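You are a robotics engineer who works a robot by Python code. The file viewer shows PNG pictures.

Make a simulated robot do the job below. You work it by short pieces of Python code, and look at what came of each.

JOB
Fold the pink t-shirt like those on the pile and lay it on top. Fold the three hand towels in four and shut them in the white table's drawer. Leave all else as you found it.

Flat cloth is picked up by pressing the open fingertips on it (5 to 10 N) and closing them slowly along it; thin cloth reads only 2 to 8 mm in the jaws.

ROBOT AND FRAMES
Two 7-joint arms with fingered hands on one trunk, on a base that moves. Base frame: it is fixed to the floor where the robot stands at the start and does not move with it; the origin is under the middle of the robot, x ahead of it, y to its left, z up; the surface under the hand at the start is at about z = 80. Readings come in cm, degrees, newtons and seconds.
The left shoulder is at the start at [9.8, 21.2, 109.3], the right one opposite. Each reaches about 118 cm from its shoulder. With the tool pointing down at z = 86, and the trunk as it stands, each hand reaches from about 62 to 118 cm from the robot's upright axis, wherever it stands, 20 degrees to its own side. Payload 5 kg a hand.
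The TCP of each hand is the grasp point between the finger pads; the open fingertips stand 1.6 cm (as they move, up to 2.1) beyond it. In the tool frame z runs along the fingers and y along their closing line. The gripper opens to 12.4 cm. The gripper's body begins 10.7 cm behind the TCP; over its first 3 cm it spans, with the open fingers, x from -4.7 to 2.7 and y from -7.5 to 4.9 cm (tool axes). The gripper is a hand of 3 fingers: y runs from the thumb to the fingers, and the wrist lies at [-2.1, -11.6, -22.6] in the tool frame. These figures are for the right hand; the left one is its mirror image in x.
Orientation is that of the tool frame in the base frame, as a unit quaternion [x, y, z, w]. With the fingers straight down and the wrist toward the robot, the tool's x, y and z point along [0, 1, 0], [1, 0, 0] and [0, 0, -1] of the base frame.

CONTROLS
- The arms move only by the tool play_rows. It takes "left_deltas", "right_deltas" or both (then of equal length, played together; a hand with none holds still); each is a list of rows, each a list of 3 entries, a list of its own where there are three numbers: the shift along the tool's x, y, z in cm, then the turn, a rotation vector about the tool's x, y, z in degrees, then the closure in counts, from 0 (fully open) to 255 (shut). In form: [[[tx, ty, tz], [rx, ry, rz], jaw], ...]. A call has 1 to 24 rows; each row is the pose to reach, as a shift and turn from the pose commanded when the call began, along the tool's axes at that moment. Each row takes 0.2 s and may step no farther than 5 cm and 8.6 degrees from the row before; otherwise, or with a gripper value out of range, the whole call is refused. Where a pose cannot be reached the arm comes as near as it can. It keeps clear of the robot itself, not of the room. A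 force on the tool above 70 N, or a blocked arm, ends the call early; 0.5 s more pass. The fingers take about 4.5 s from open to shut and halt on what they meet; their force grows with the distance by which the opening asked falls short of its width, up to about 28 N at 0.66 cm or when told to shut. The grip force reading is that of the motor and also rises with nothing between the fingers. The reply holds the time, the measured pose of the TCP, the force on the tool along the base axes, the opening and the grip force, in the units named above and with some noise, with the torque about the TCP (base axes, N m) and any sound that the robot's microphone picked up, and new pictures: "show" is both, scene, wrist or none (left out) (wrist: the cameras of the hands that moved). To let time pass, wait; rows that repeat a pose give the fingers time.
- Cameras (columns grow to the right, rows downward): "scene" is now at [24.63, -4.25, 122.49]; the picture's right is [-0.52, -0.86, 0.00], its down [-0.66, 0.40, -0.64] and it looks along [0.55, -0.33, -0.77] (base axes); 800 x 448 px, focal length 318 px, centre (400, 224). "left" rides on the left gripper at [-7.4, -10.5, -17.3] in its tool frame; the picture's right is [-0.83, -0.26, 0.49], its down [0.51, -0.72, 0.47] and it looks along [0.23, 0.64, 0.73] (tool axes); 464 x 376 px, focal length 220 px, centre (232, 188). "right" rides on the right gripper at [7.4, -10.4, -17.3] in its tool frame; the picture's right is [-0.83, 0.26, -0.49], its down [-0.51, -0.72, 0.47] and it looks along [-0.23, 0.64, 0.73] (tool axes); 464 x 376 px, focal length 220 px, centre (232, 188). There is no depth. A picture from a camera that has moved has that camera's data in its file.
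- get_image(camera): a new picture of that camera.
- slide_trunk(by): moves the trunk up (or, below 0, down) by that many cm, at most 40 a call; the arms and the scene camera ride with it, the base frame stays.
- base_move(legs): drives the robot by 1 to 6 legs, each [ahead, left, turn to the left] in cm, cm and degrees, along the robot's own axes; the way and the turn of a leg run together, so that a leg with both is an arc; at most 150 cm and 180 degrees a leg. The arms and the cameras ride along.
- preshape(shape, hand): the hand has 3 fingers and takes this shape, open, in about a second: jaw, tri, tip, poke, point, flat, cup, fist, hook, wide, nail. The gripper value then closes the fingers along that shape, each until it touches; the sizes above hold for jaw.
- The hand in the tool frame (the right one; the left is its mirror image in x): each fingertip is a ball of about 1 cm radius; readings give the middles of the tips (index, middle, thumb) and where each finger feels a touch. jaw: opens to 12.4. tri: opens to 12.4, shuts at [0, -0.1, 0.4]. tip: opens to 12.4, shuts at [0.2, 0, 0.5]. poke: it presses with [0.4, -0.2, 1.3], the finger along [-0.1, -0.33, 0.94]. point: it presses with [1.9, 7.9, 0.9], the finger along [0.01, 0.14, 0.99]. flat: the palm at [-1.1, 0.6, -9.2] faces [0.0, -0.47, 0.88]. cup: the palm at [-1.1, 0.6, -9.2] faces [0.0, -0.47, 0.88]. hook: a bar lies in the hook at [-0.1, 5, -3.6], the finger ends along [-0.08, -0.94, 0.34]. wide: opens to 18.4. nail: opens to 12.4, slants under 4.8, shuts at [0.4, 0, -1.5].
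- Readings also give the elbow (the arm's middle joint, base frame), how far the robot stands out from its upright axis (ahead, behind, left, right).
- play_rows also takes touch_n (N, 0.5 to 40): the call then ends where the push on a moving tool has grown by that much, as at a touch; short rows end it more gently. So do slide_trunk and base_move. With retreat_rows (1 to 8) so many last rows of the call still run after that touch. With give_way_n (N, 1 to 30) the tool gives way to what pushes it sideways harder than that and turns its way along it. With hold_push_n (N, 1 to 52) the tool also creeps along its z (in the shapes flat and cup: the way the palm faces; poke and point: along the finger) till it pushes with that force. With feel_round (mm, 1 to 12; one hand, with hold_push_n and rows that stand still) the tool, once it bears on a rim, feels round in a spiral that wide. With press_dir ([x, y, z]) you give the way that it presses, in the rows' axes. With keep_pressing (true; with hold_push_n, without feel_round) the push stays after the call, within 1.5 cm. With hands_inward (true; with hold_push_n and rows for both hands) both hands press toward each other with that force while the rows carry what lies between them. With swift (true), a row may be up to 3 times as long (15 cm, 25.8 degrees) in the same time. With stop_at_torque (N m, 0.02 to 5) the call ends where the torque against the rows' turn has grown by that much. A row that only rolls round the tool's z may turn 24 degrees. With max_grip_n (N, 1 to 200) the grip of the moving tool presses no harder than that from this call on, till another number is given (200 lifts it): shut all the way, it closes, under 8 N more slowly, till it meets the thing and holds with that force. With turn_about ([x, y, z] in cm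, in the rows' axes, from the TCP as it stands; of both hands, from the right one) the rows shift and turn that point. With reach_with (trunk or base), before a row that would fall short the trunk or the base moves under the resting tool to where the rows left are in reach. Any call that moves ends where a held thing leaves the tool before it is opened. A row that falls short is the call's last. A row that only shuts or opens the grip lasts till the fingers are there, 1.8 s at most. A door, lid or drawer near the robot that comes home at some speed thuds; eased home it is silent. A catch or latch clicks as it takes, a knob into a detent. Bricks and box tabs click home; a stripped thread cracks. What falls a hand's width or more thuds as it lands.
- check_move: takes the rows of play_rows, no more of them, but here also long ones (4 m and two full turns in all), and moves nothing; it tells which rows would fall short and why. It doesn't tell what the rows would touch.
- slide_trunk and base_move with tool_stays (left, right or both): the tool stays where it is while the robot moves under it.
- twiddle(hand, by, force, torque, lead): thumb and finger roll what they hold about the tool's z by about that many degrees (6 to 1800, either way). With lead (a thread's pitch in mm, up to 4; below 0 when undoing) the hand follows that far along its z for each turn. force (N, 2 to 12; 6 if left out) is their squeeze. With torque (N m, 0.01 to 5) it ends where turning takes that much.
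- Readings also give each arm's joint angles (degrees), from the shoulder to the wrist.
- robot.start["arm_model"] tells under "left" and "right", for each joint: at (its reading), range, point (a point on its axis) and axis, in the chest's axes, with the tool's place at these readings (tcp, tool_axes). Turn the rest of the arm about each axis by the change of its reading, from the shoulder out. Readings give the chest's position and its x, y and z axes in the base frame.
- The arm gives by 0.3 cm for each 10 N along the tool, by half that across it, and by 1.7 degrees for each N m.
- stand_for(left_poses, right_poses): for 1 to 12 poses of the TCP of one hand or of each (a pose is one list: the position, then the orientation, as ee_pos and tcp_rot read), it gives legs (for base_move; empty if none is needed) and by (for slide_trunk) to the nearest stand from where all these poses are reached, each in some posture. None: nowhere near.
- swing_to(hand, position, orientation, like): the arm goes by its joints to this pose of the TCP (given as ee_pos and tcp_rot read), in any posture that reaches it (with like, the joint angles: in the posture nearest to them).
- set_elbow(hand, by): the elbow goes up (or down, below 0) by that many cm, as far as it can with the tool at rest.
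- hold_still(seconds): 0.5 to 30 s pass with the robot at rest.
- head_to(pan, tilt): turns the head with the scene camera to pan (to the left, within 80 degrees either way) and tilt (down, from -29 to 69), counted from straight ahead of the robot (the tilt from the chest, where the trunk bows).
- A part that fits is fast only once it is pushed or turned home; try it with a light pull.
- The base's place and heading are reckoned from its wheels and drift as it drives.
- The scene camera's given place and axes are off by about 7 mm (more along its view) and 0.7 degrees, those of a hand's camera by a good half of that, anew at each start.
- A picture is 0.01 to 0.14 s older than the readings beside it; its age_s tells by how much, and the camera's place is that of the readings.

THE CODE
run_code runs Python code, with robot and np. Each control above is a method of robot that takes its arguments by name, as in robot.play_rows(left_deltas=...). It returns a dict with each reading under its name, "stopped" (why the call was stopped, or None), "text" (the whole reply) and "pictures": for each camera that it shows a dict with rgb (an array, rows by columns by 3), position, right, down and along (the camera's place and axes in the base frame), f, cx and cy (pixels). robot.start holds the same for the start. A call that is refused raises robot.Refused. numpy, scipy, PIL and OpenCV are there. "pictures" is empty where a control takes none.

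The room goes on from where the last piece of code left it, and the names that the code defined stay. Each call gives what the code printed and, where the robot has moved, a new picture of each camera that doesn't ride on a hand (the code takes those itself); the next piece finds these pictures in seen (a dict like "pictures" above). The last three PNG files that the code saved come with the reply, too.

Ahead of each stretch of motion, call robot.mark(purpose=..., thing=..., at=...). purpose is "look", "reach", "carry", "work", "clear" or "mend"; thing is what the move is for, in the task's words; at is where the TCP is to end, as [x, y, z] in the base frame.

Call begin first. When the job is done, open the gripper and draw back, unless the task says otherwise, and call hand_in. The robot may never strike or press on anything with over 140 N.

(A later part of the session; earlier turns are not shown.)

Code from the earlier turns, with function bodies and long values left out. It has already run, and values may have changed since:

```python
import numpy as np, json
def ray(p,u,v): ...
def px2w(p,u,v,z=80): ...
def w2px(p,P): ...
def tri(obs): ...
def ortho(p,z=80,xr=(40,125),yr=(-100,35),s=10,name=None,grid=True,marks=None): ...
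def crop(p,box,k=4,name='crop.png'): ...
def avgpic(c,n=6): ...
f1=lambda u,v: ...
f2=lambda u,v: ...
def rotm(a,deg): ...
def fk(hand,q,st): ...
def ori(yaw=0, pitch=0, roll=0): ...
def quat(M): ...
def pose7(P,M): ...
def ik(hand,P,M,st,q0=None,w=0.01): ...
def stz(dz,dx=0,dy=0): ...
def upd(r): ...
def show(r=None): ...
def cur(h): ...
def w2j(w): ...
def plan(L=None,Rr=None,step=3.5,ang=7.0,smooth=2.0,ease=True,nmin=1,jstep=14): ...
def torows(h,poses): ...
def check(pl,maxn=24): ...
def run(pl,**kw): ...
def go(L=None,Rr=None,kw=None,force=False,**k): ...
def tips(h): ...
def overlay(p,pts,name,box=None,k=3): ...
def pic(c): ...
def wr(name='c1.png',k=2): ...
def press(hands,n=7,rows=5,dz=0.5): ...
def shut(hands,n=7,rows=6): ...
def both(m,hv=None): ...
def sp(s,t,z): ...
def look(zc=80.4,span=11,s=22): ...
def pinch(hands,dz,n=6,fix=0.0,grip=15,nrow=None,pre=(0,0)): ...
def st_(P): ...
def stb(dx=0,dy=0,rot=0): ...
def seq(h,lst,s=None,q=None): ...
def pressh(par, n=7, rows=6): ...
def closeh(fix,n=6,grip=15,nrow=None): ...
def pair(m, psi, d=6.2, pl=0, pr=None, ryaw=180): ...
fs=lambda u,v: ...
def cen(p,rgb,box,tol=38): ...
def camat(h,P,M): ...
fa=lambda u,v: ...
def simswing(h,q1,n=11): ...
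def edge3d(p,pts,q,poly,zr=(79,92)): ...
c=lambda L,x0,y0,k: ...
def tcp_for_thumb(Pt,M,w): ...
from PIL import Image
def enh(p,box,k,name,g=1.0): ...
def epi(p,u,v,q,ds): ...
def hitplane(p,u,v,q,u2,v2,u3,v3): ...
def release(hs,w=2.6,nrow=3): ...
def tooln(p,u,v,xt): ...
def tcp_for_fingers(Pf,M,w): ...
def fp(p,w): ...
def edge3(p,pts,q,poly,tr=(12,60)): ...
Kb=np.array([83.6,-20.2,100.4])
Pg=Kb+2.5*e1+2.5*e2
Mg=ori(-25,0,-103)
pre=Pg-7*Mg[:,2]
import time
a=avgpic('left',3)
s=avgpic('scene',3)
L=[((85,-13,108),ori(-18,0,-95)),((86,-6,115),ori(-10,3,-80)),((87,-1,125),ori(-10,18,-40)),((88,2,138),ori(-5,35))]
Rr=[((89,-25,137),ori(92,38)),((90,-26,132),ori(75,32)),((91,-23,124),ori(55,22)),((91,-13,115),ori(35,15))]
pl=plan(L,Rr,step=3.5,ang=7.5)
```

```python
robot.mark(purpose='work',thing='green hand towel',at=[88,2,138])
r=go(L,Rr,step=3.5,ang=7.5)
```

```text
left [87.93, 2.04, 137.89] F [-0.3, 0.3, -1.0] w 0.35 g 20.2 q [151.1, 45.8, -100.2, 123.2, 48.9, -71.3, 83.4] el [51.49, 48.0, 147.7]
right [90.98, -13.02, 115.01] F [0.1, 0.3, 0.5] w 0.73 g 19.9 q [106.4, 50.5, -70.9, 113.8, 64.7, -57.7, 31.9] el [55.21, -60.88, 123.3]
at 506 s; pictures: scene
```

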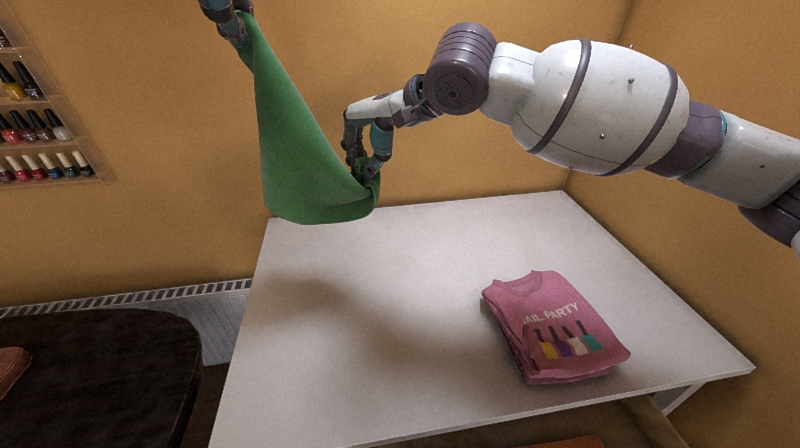

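```python
robot.mark(purpose='clear',thing='green hand towel',at=[84,-25,102])
r=go(None,[((91,-13,115.3),None,w2j(3.8))],nmin=3,jstep=30)
r=upd(robot.play_rows(right_deltas=[[[0,0,0],[0,0,0],int(w2j(3.8))]]*2))
s=avgpic('scene',1); enh(s,(200,0,500,300),3,'c1.png',1.1)
r=go(None,[((90,-19,116),ori(38,20)),((87,-25,109),ori(42,26)),((84,-25,102),ori(45,30))],step=3.5)
time.sleep(2.5)
s=avgpic('scene',4); enh(s,(150,0,450,400),3,'c2.png',1.1)
b=avgpic('right',4); Image.fromarray(b['rgb']).resize((928,752),Image.LANCZOS).save('c3.png')
```

```text
left [87.92, 2.04, 137.9] F [-0.2, 1.0, -1.2] w 0.35 g 19.7 q [151.1, 45.8, -100.2, 123.2, 48.9, -71.2, 83.5] el [51.49, 48.0, 147.7]
right [90.92, -13.01, 115.27] F [0.0, 0.3, 0.9] w 3.63 g 0.1 q [106.6, 50.4, -70.7, 113.5, 65.5, -58.1, 31.7] el [55.2, -60.79, 123.4]
left [87.9, 2.03, 137.92] F [-0.4, 0.6, -1.2] w 0.35 g 19.3 q [151.0, 45.8, -100.2, 123.3, 48.9, -71.2, 83.5] el [51.49, 48.0, 147.7]
right [83.97, -25.14, 102.09] F [0.0, 0.2, 0.9] w 3.63 g 0.1 q [86.9, 73.8, -73.2, 121.0, 73.1, -18.5, 5.5] el [37.5, -71.1, 120.1]
at 517 s; pictures: scene, c1.png, c2.png, c3.png
```

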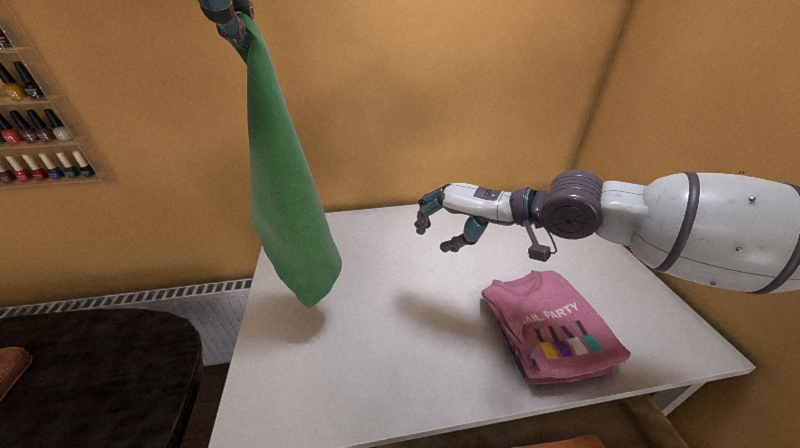

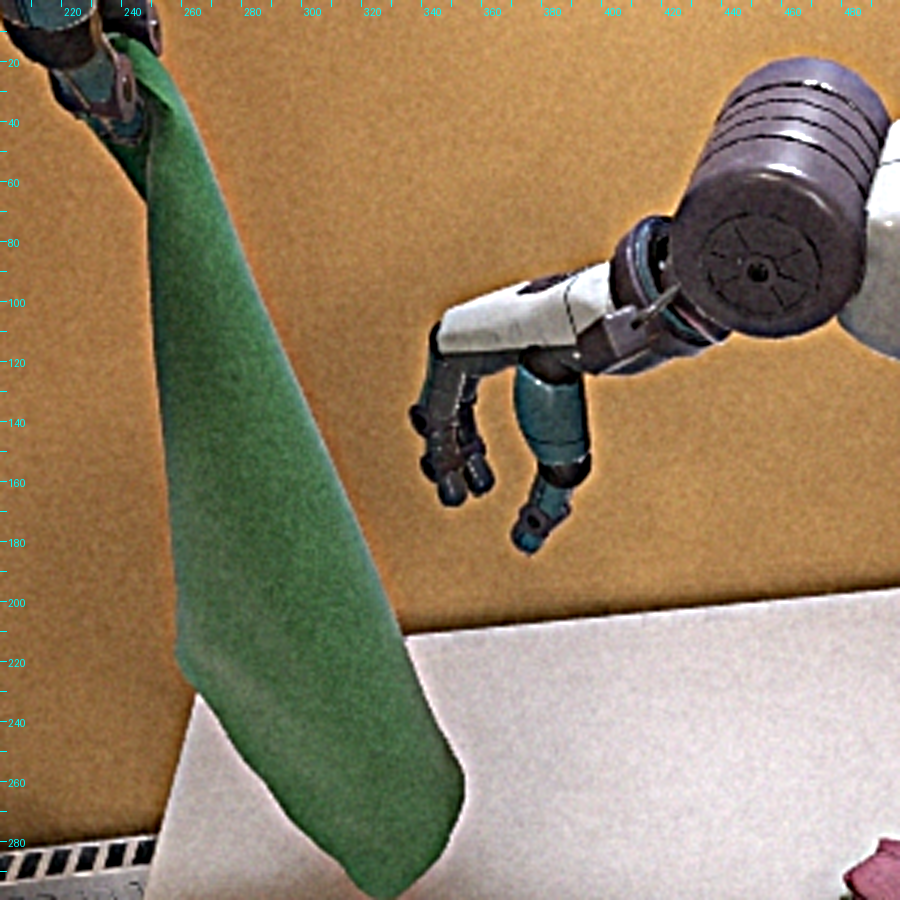

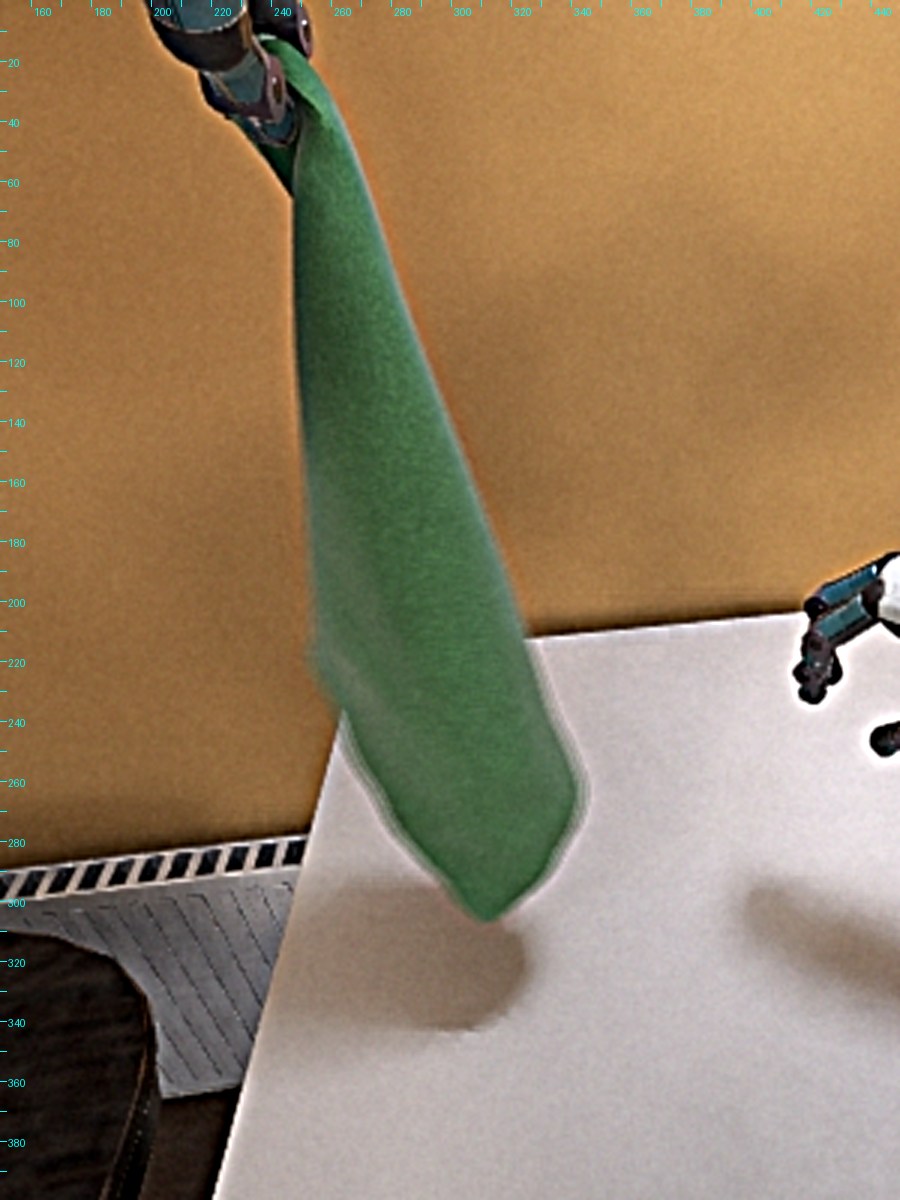

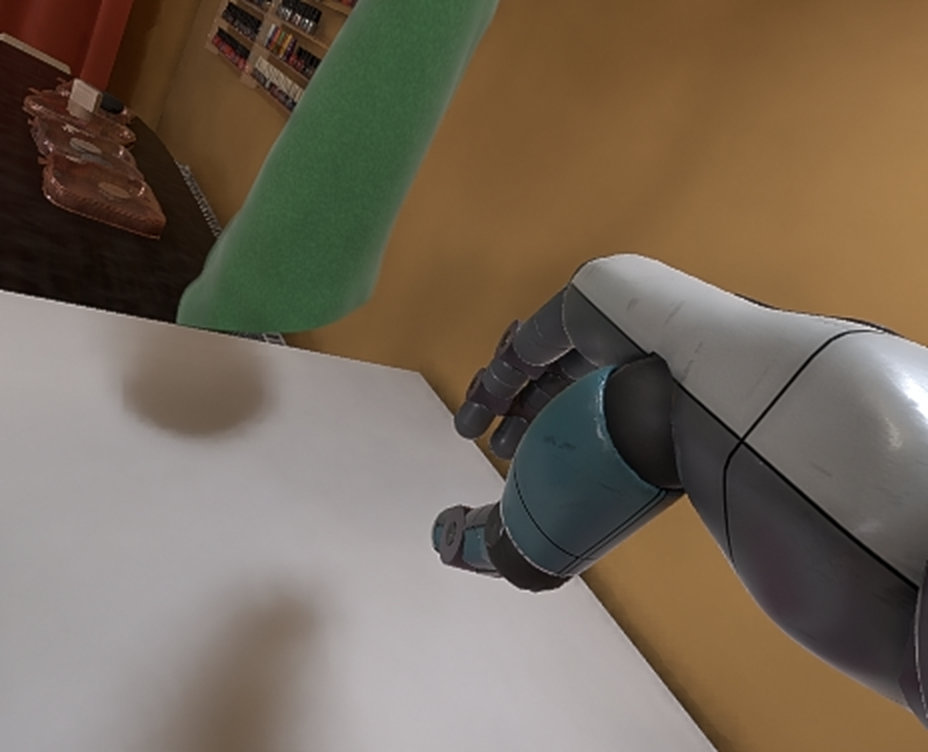

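```python
time.sleep(1.5)
a=avgpic('left',4); enh(a,(100,130,400,376),3,'c1.png',1.4)
for yaw in (-100,-110,-120):
    print(yaw,check(plan([((86,1,139),ori(yaw,35))])))
seq('left',[((87,1.5,138.5),ori(-50,35)),((86,1,139),ori(-100,35)),((86,1,139),ori(-115,35))])
```

```text
-100 (15, 'every row is in reach\nleft fingertips at the last pose, as now bent (base frame): [[84.9, -0.1, 139.3], [87.5, 0.1, 139.2], [85.9, 1.5, 138.5]]')
-110 (16, 'every row is in reach\nleft fingertips at the last pose, as now bent (base frame): [[84.7, 0.2, 139.3], [87.3, -0.1, 139.2], [86.0, 1.5, 138.5]]')
-120 (18, 'every row is in reach\nleft fingertips at the last pose, as now bent (base frame): [[84.6, 0.4, 139.3], [87.0, -0.3, 139.2], [86.0, 1.5, 138.5]]')
  left [ 87.   2. 138.] [132.  57. -81. 113.  93. -37.  15.] err 0.1 el [ 50.  54. 136.]
  left [ 86   1 139] [111.  39. -53.  82. 139. -77. -47.] err 0.0 el [ 61.  44. 127.]
  left [ 86   1 139] [112.  31. -52.  71. 144. -92. -55.] err 0.0 el [ 65.  39. 127.]
at 521 s; pictures: scene, c1.png
```

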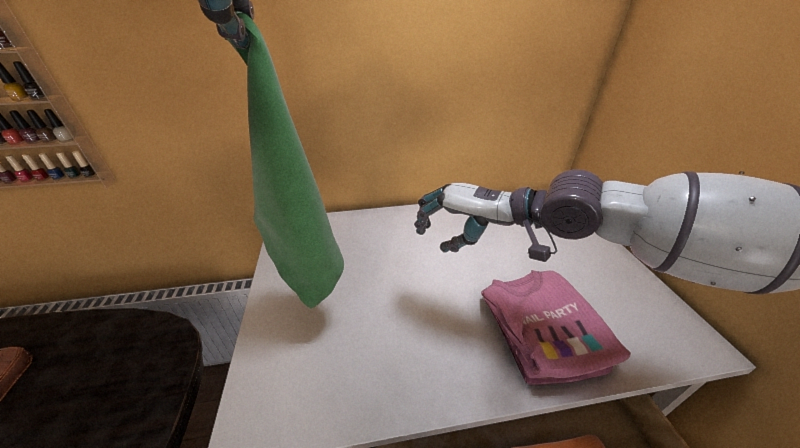

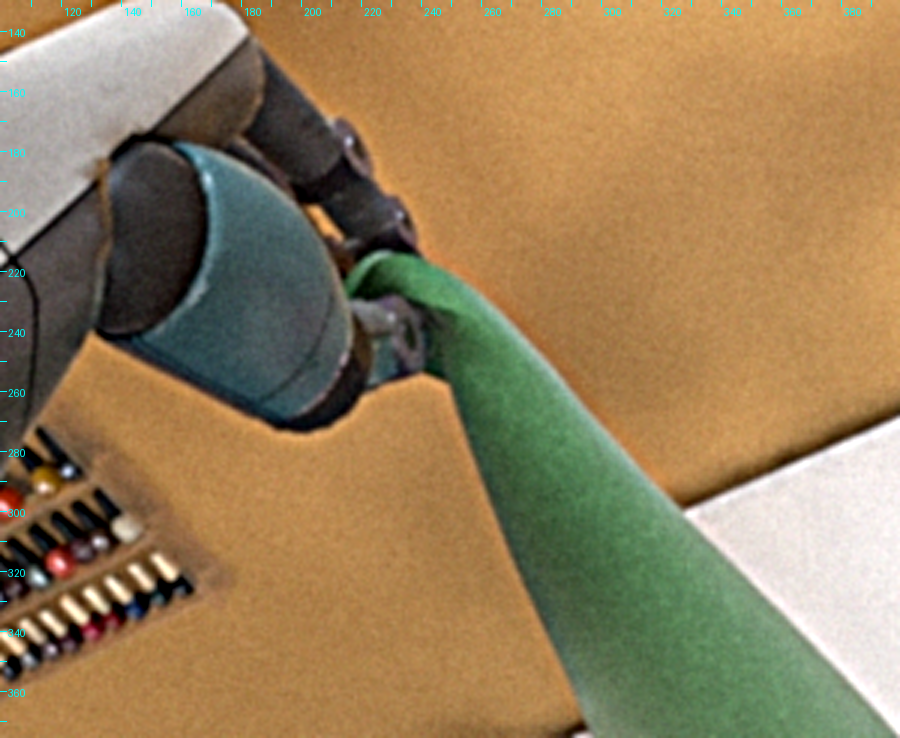

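```python
robot.mark(purpose='reach',thing='green hand towel',at=[84,-17,101])
r=go([((86,1,139),ori(-105,35))],[((84,-18,101.5),ori(10,5,68))],step=3,ang=6.5)
time.sleep(3)
s=avgpic('scene',1); enh(s,(180,100,420,340),4,'c1.png',1.2)
b=avgpic('right',1); Image.fromarray(b['rgb']).resize((928,752),Image.LANCZOS).save('c2.png')
```

```text
left [86.06, 1.06, 139.02] F [-2.7, -1.1, 0.0] w 0.35 g 19.8 q [114.1, 38.1, -58.2, 78.8, 145.1, -79.7, -53.2] el [61.81, 43.29, 128.41]
right [83.96, -17.95, 101.45] F [0.3, 0.3, 0.4] w 3.63 g 0.2 q [73.2, 64.7, -64.0, 109.1, 134.8, -19.9, 4.7] el [40.89, -68.02, 112.61]
at 528 s; pictures: scene, c1.png, c2.png
```

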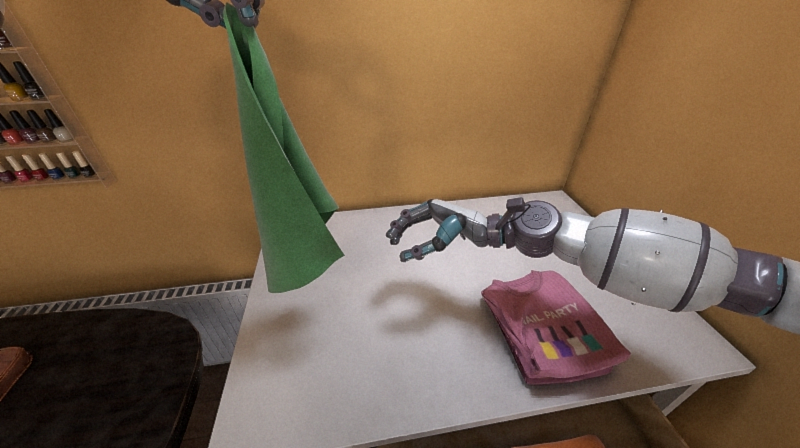

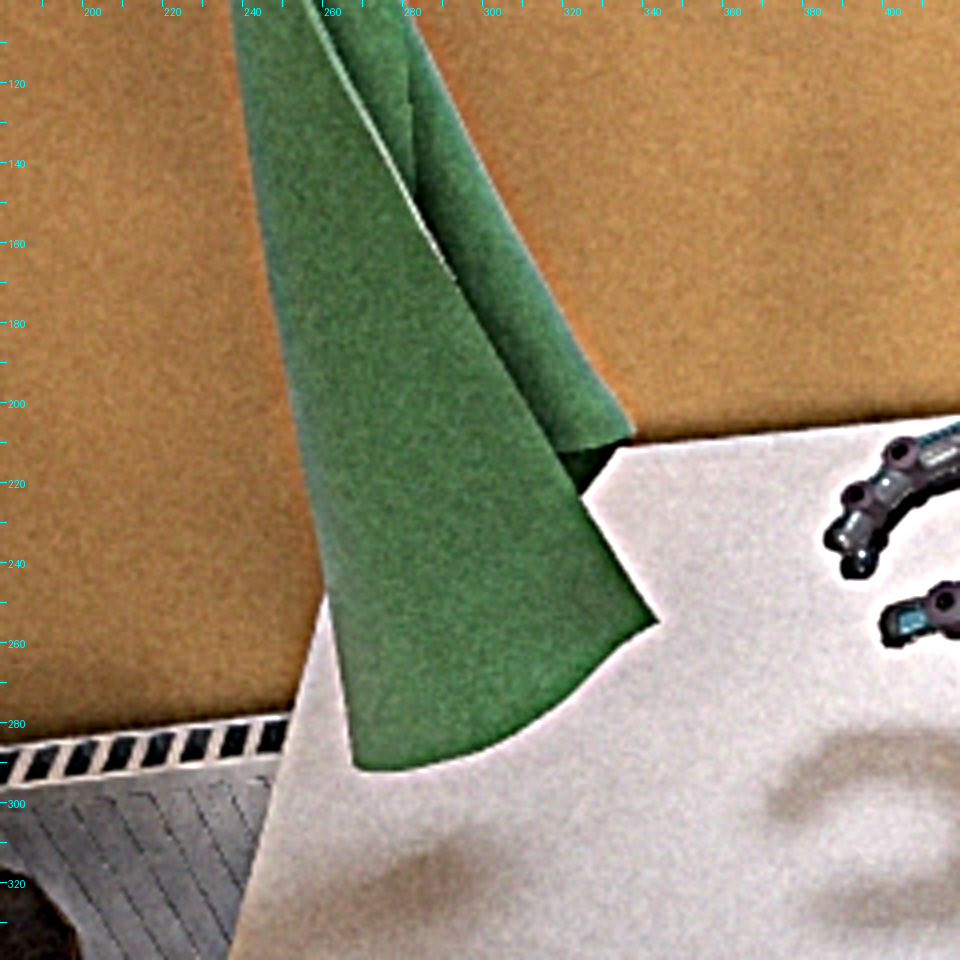

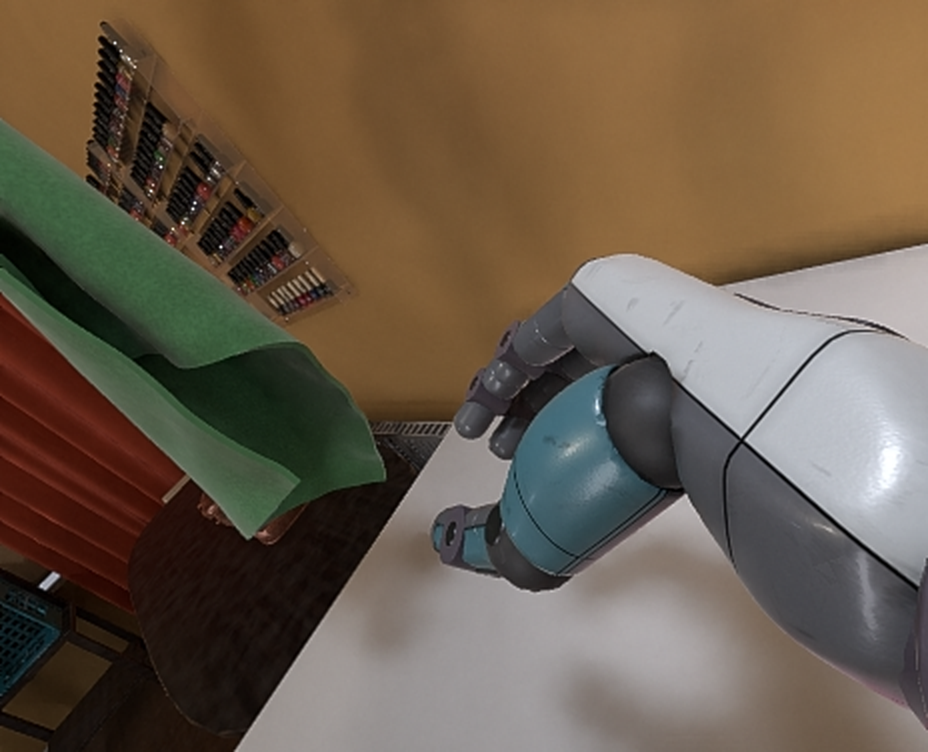

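```python
time.sleep(2.5)
ss=[pic('scene') for _ in range(3)]
print([np.abs(ss[i]['rgb'][200:300,250:360].astype(float)-ss[0]['rgb'][200:300,250:360]).mean().round(2) for i in (1,2)])
s=avgpic('scene',3); b=avgpic('right',3)
enh(s,(250,160,370,310),7,'c1.png',1.2); enh(b,(50,160,210,290),6,'c2.png',1.3)
```

```text
[np.float64(2.55), np.float64(2.56)]
at 528 s; pictures: c1.png, c2.png
```

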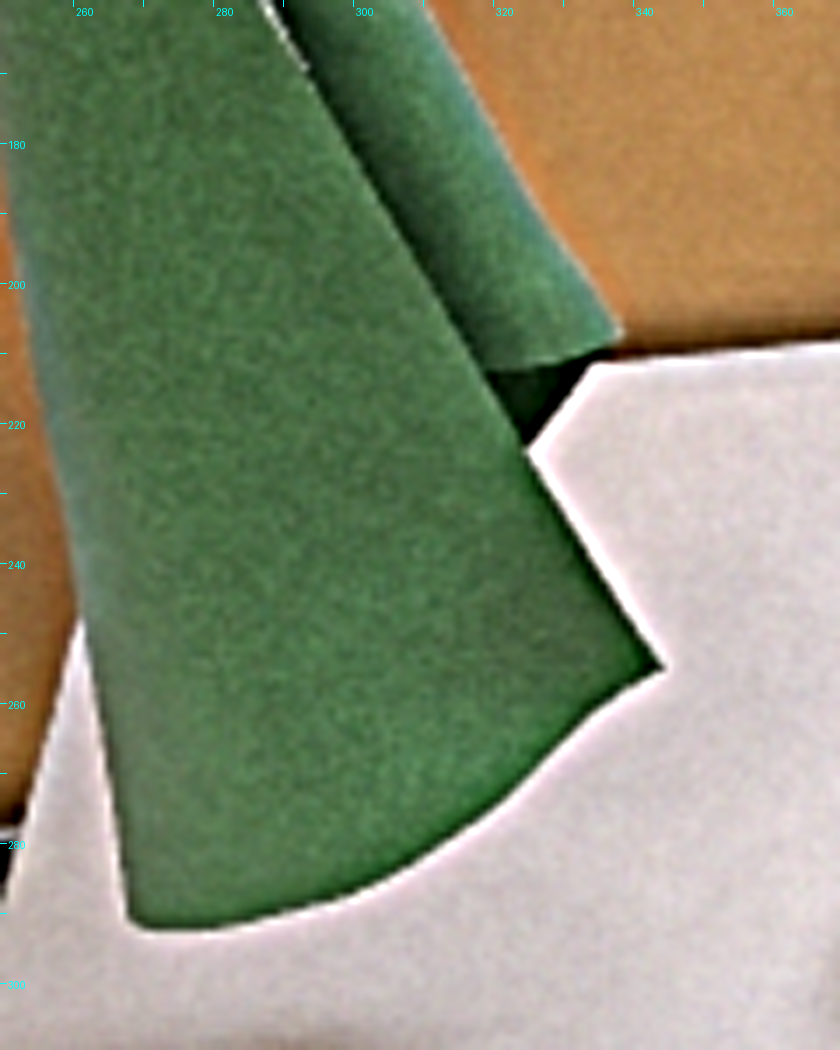

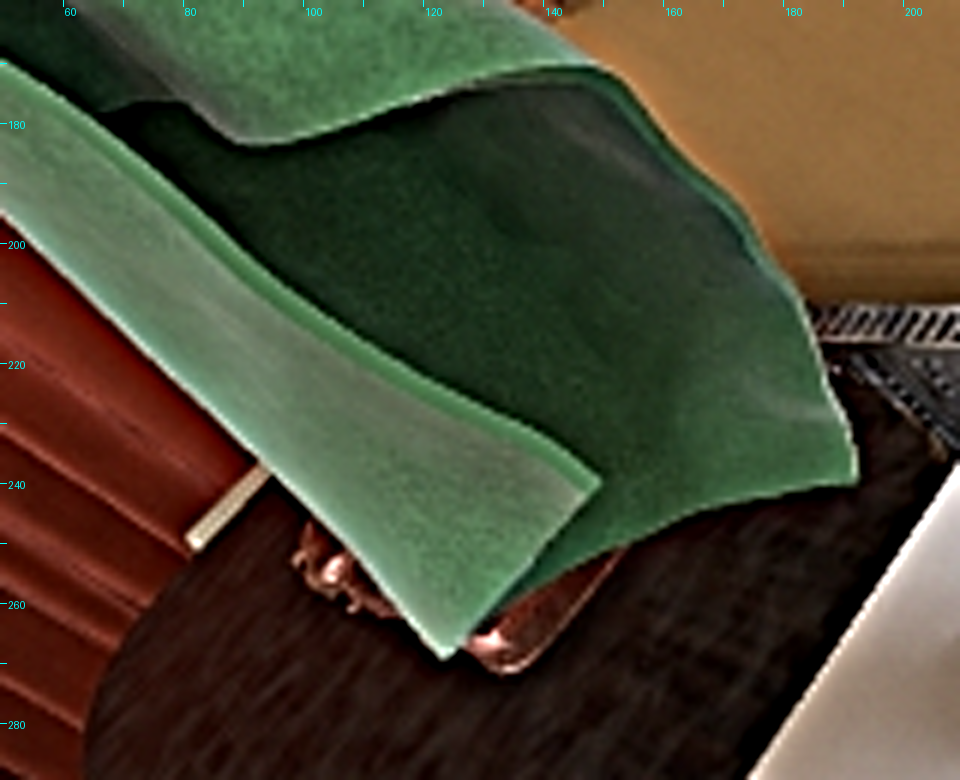

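```python
K2,res=tri([(s,344.3,254.8),(b,149.2,239.7)]); print(K2,res, np.linalg.norm(K2-cur('left')[0]))
E1=edge3(b,[(138,231.5),(120,223.5),(100,210)],s,[(344.3,254.8),(335,240),(324.7,224),(318.5,212.5),(300,180),(287,160)])
E2=edge3(b,[(143,246),(137,252.5),(130,261)],s,[(344.3,254.8),(335,260),(322,273.5),(308,283),(295,288.5),(280,292),(269,291.5)])
```

```text
[ 80.97931194  -6.96243942 103.53916498] [np.float64(0.21941187946330618), np.float64(0.21941187946327848)] 36.72958724458435
(138, 231.5) [ 81.2  -6.3 105.2] 0.3
(120, 223.5) [ 80.7  -5.8 107.3] 0.0
(100, 210) [ 80.6  -5.  109.8] 0.1
(143, 246) [ 80.3  -6.4 103.6] 0.1
(137, 252.5) [ 79.6  -4.7 103. ] 0.2
(130, 261) [ 78.5  -3.2 102.5] 0.1
at 528 s; pictures: none, as the robot has not moved
```

```python
e1=E1[2]-K2; e1/=np.linalg.norm(e1); e2=E2[2]-K2; e2/=np.linalg.norm(e2)
nn=np.cross(e2,e1); nn/=np.linalg.norm(nn); print(e1,e2,nn)
Pg=K2+2.5*e1+2.5*e2; print(Pg)
Mg=ori(27,-2,77); print(Mg.T.round(2), Mg[:,1]@nn)
pre=Pg-7*Mg[:,2]; print(pre)
print(check(plan(None,[(pre,Mg),(Pg,Mg)])))
robot.mark(purpose='reach',thing='green hand towel',at=Pg.round(1).tolist())
r=go(None,[(pre,Mg)],step=2.5)
time.sleep(0.4)
b=avgpic('right',3); s=avgpic('scene',3)
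overlay(b,[Pg,K2]+list(tips('right')),'c1.png',(60,100,330,370),3); overlay(s,[Pg,K2]+list(tips('right')),'c2.png',(250,170,450,320),5)
```

```text
[-0.05087423  0.2977434   0.9532894 ] [-0.53174651  0.81721977 -0.22225548] [ 0.84667206  0.51910441 -0.11694888]
[ 79.5227601   -4.17503149 105.36674979]
[[-0.07  0.22  0.97]
 [ 0.89  0.45 -0.03]
 [-0.45  0.86 -0.22]] 0.9935371370832468
[ 82.66820841 -10.22727315 106.94044793]
(6, 'every row is in reach\nright fingertips at the last pose, as now bent (base frame): [[81.8, -2.3, 105.9], [82.0, -2.8, 103.6], [76.7, -5.2, 105.3]]')
left [86.05, 1.03, 139.01] F [-3.0, -0.7, -0.6] w 0.35 g 19.7 q [114.2, 38.1, -58.2, 78.8, 145.1, -79.8, -53.0] el [61.81, 43.29, 128.41]
right [82.67, -10.17, 106.92] F [0.4, 0.4, 0.4] w 3.63 g 0.1 q [80.3, 54.8, -64.5, 102.7, 140.3, -37.7, 10.5] el [48.18, -63.32, 110.99]
at 531 s; pictures: scene, c1.png, c2.png
```

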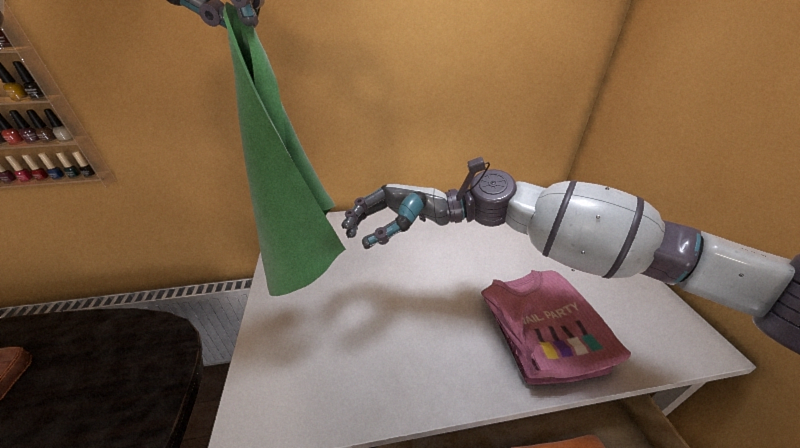

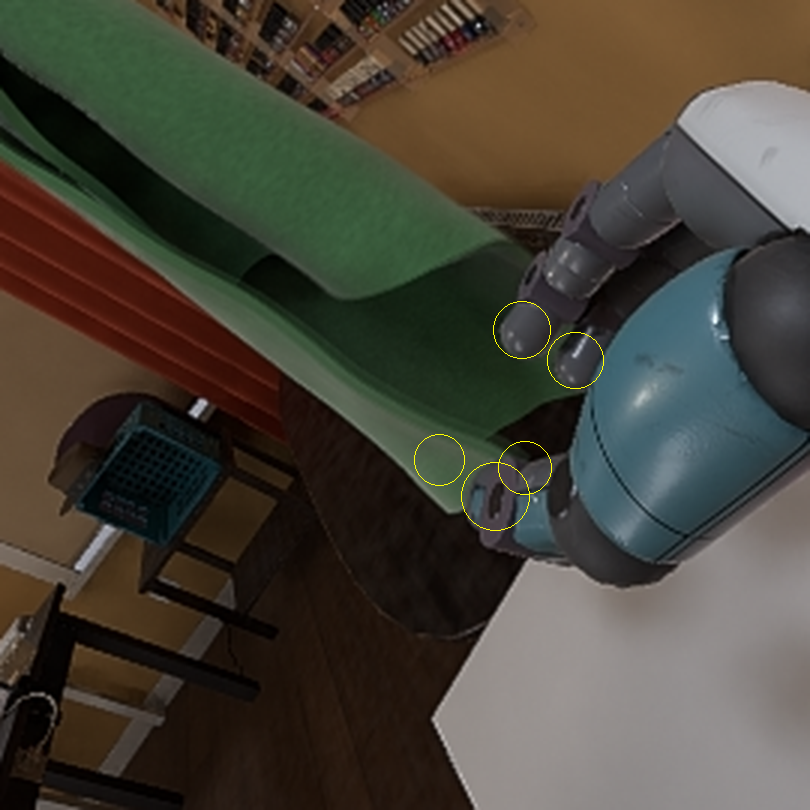

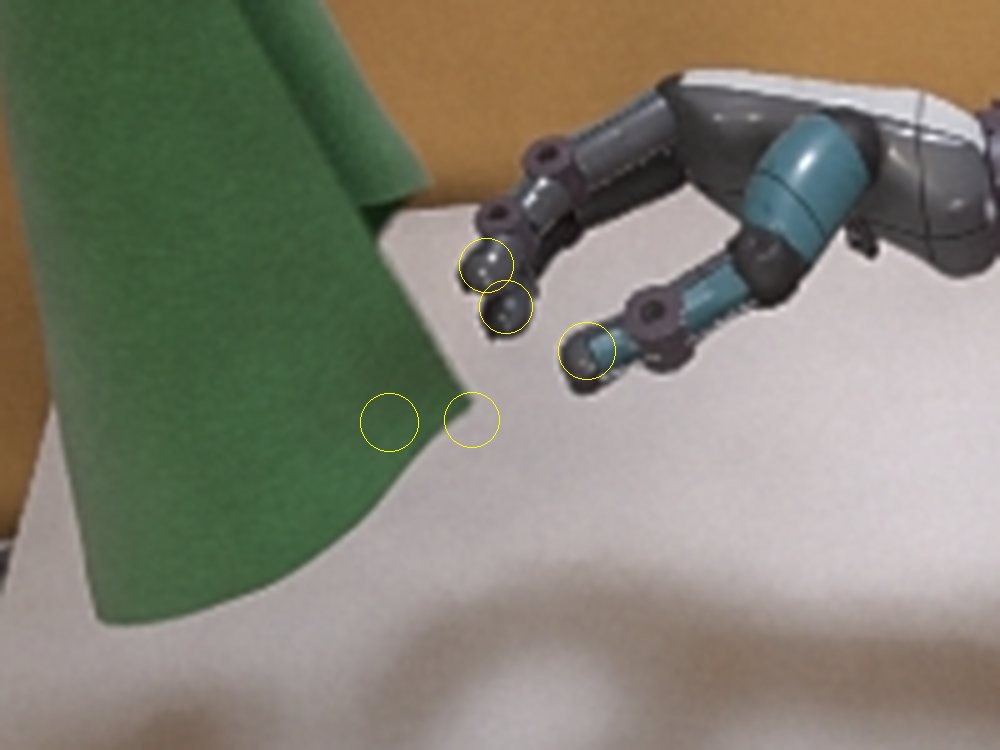

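```python
time.sleep(2.5)
b=avgpic('right',3); s=avgpic('scene',3)
overlay(b,[Pg,K2]+list(tips('right')),'c1.png',(140,170,290,300),6); overlay(s,[Pg,K2]+list(tips('right')),'c2.png',(290,200,400,290),8)
```

```text
at 531 s; pictures: c1.png, c2.png
```

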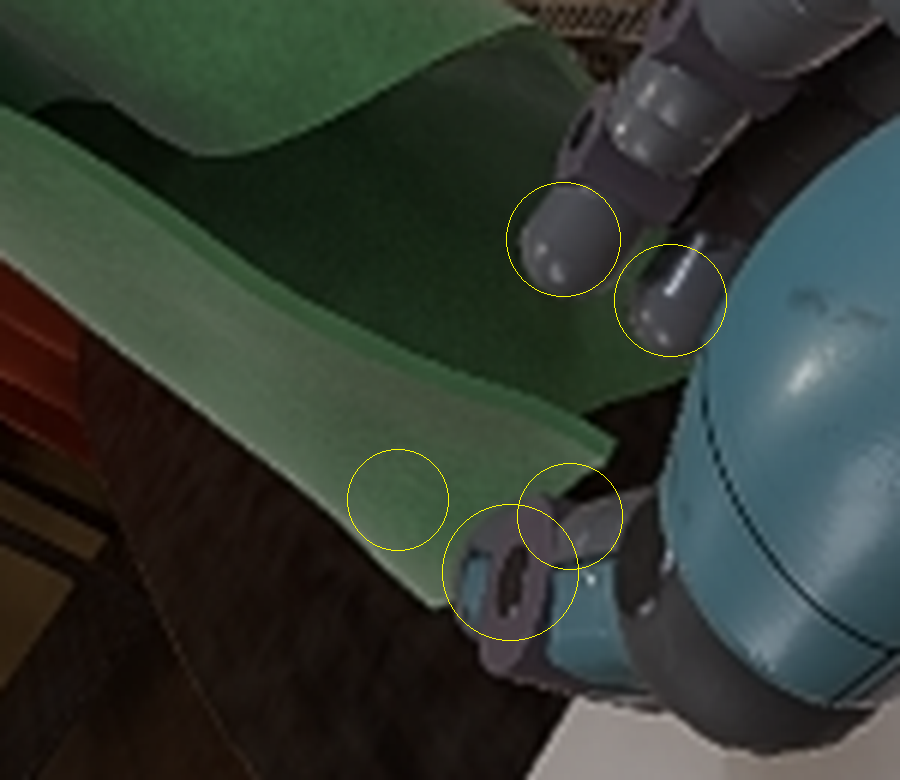

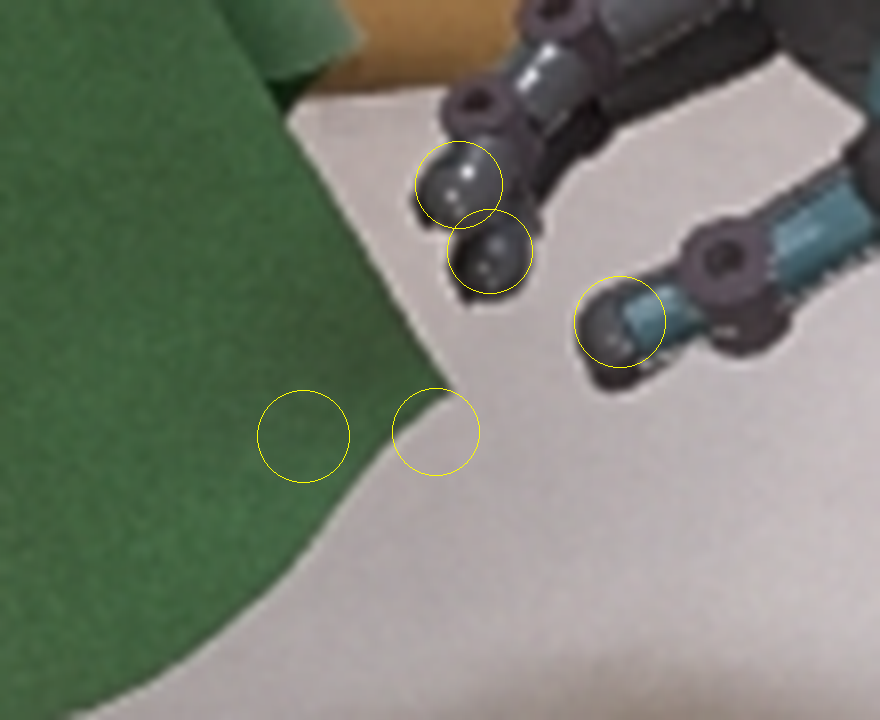

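```python
K2n,res=tri([(s,346.6,248.4),(b,242.3,244)]); print(K2n,res,K2n-K2)
sp=lambda x,y:(290+x/8-.5,200+y/8-.5); bp=lambda x,y:(140+x/6-.5,170+y/6-.5)
E1=edge3(b,[bp(540,402),bp(420,362),bp(280,288)],s,[sp(457,391),sp(370,260),sp(288,122),sp(265,82),sp(212,0),(300,172)])
```

```text
[ 82.40354174  -7.49660932 103.60447534] [np.float64(0.16504472829126632), np.float64(0.16504472829125624)] [ 1.4242298  -0.53416989  0.06531036]
(229.5, 236.5) [ 82.4  -6.9 105.3] 0.2
(209.5, 229.83333333333334) [ 81.9  -6.3 107.6] 0.2
(186.16666666666666, 217.5) [ 81.6  -5.5 110.4] 0.3
at 531 s; pictures: none, as the robot has not moved
```

```python
Pg2=Pg+0.8*(K2n-K2)+np.array([-0.05,0.15,0])
robot.mark(purpose='reach',thing='green hand towel',at=Pg2.round(1).tolist())
r=go(None,[(Pg2-5*Mg[:,2],Mg,w2j(4.3)),(Pg2,Mg)],step=1.8,smooth=0.5)
b=avgpic('right',2); s=avgpic('scene',2)
overlay(b,list(tips('right')),'c1.png',(140,170,290,300),6); overlay(s,list(tips('right')),'c2.png',(270,200,400,300),7)
```

```text
left [86.05, 1.04, 139.02] F [-3.0, -0.6, -0.4] w 0.35 g 20.0 q [114.2, 38.1, -58.2, 78.8, 145.1, -79.8, -53.0] el [61.81, 43.29, 128.41]
right [80.63, -4.5, 105.46] F [0.3, 0.4, 0.5] w 4.2 g 0.1 q [81.0, 51.7, -68.3, 106.0, 136.2, -31.5, 13.6] el [49.88, -61.58, 110.1]
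at 533 s; pictures: scene, c1.png, c2.png
```

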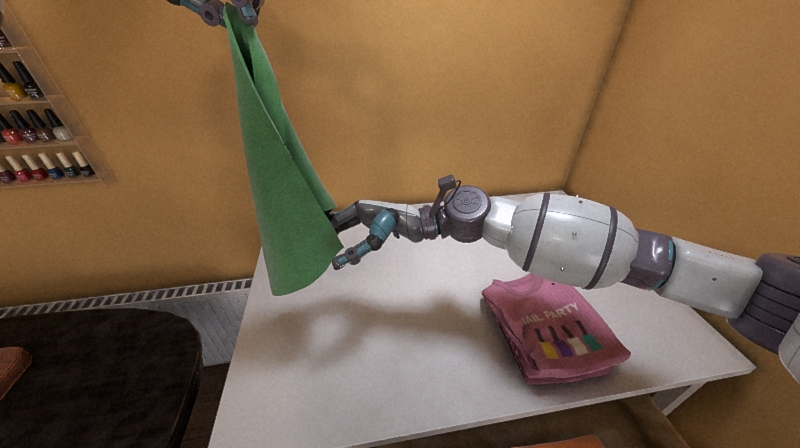

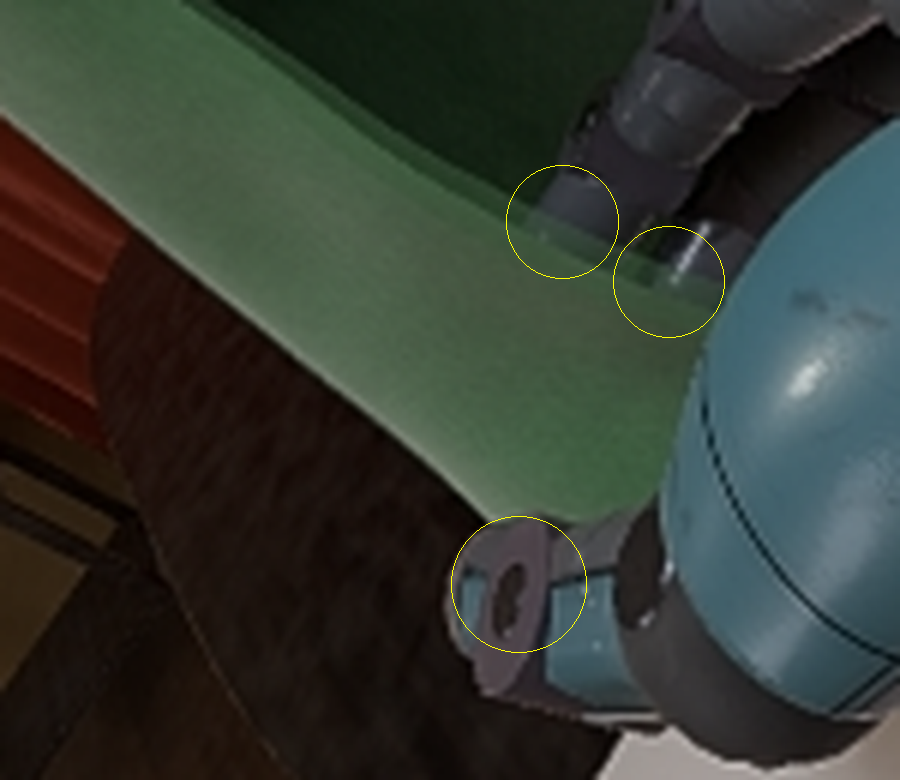

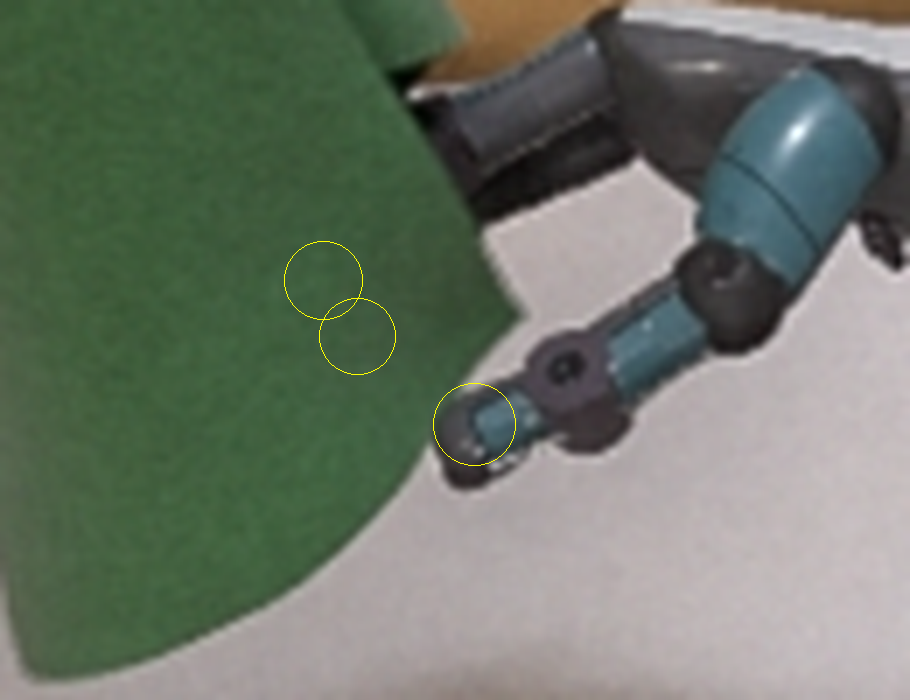

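```python
r=closeh({'right':0.35},n=0,grip=20)
b=avgpic('right',2); s=avgpic('scene',2)
enh(b,(100,130,330,330),4,'c1.png',1.3); enh(s,(250,170,420,310),5,'c2.png',1.2)
print(np.linalg.norm(cur('left')[0]-cur('right')[0]))
L=[((85,5,133),ori(-75,30)),((83.5,9.5,124),ori(-35,20,3)),((82,11.5,114),ori(0,12,6))]
Rr=[((81,-11,106),ori(22,2,58)),((81.5,-18.5,109),ori(12,7,30)),((82,-22.5,114),ori(0,12,2))]
pl=plan(L,Rr,step=3,ang=6.5); print(check(pl))
print([float(round(np.linalg.norm(a[0]-b_[0]),1)) for a,b_ in zip(pl['left'],pl['right'])])
```

```text
left [86.07, 1.05, 139.0] F [-2.8, -0.7, -0.1] w 0.35 g 19.7 q [114.2, 38.1, -58.2, 78.8, 145.1, -79.8, -53.0] el [61.81, 43.29, 128.41]
right [81.14, -4.29, 105.32] F [0.2, 0.5, 0.4] w 0.64 g 20.1 q [81.1, 51.1, -68.3, 105.2, 136.0, -31.7, 13.6] el [50.29, -61.2, 109.89]
[('right', [[0.85, 1.07, 0.42], [-1.49, 1.24, 0.23], [0.11, -0.98, 0.22]])]
34.455230372180075
(18, 'every row is in reach\nleft fingertips at the last pose, as now bent (base frame): [[83.3, 10.8, 113.8], [82.4, 13.2, 114.2], [81.3, 11.4, 113.7]]\nright fingertips at the last pose, as now bent (base frame): [[83.2, -21.6, 114.0], [83.2, -23.9, 114.0], [81.2, -22.3, 113.7]]')
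[33.9, 33.1, 32.4, 31.9, 31.6, 31.1, 30.8, 30.6, 30.6, 30.9, 31.3, 31.6, 31.6, 31.7, 32.1, 32.7, 33.5, 34.0]
at 543 s; pictures: scene, c1.png, c2.png
```

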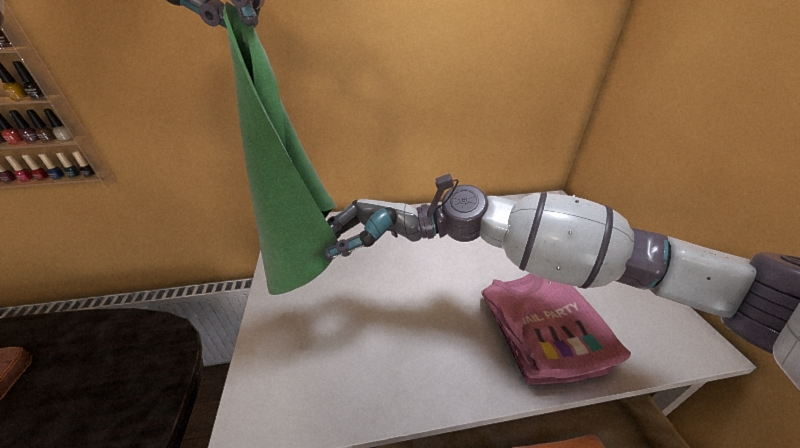

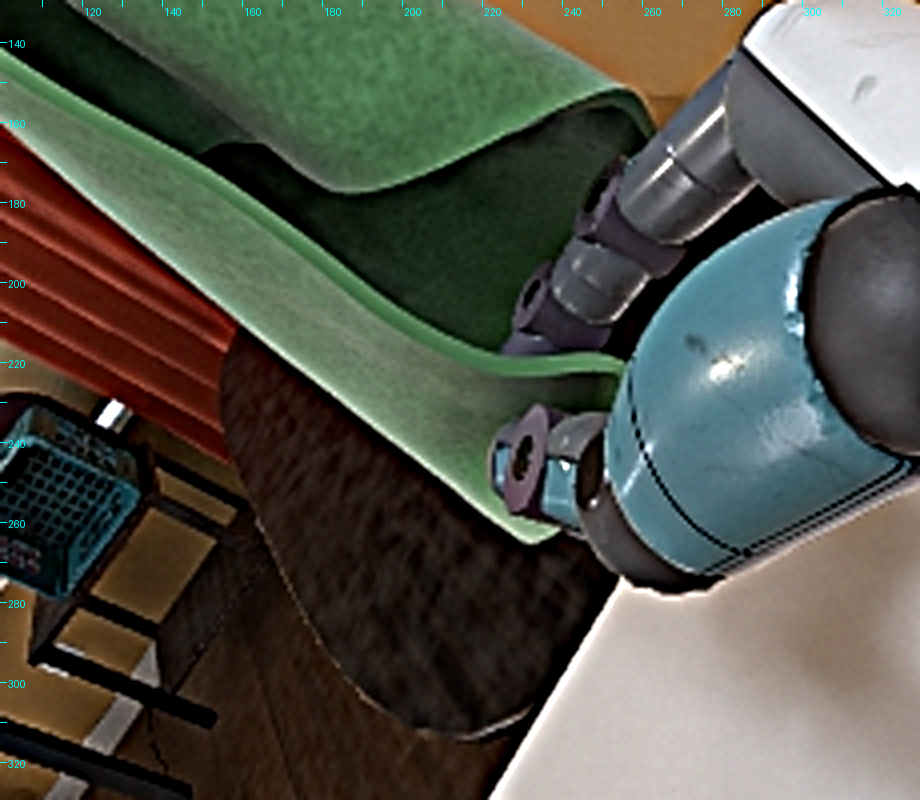

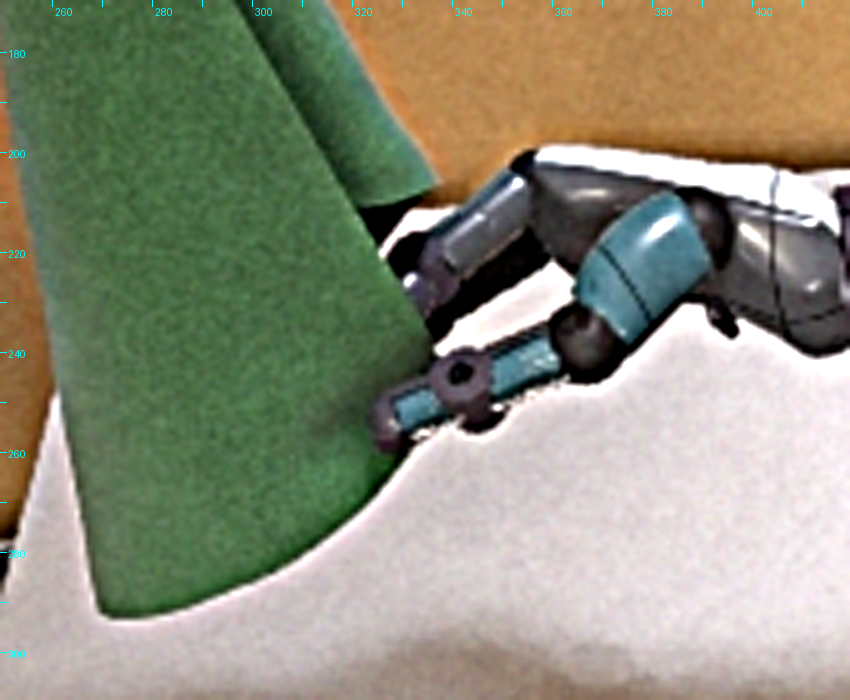

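```python
robot.mark(purpose='work',thing='green hand towel',at=[82,-23,114])
Rr[-1]=((82,-23.2,114),ori(0,12,2))
r=go(L,Rr,step=3,ang=6.5)
time.sleep(1.0)
s=avgpic('scene',3); enh(s,(150,90,520,380),3,'c1.png',1.2); wr('c2.png')
```

```text
left [81.97, 11.66, 114.11] F [-0.2, -0.2, -0.6] w 0.35 g 20.5 q [122.4, 55.0, -88.5, 131.4, 49.5, -86.8, 75.0] el [52.29, 53.4, 131.12]
right [82.03, -23.12, 114.16] F [0.1, 0.3, 0.2] w 0.29 g 20.2 q [120.3, 61.5, -86.5, 131.9, 51.4, -77.0, 74.9] el [48.09, -66.38, 129.71]
at 550 s; pictures: scene, c1.png, c2.png
```

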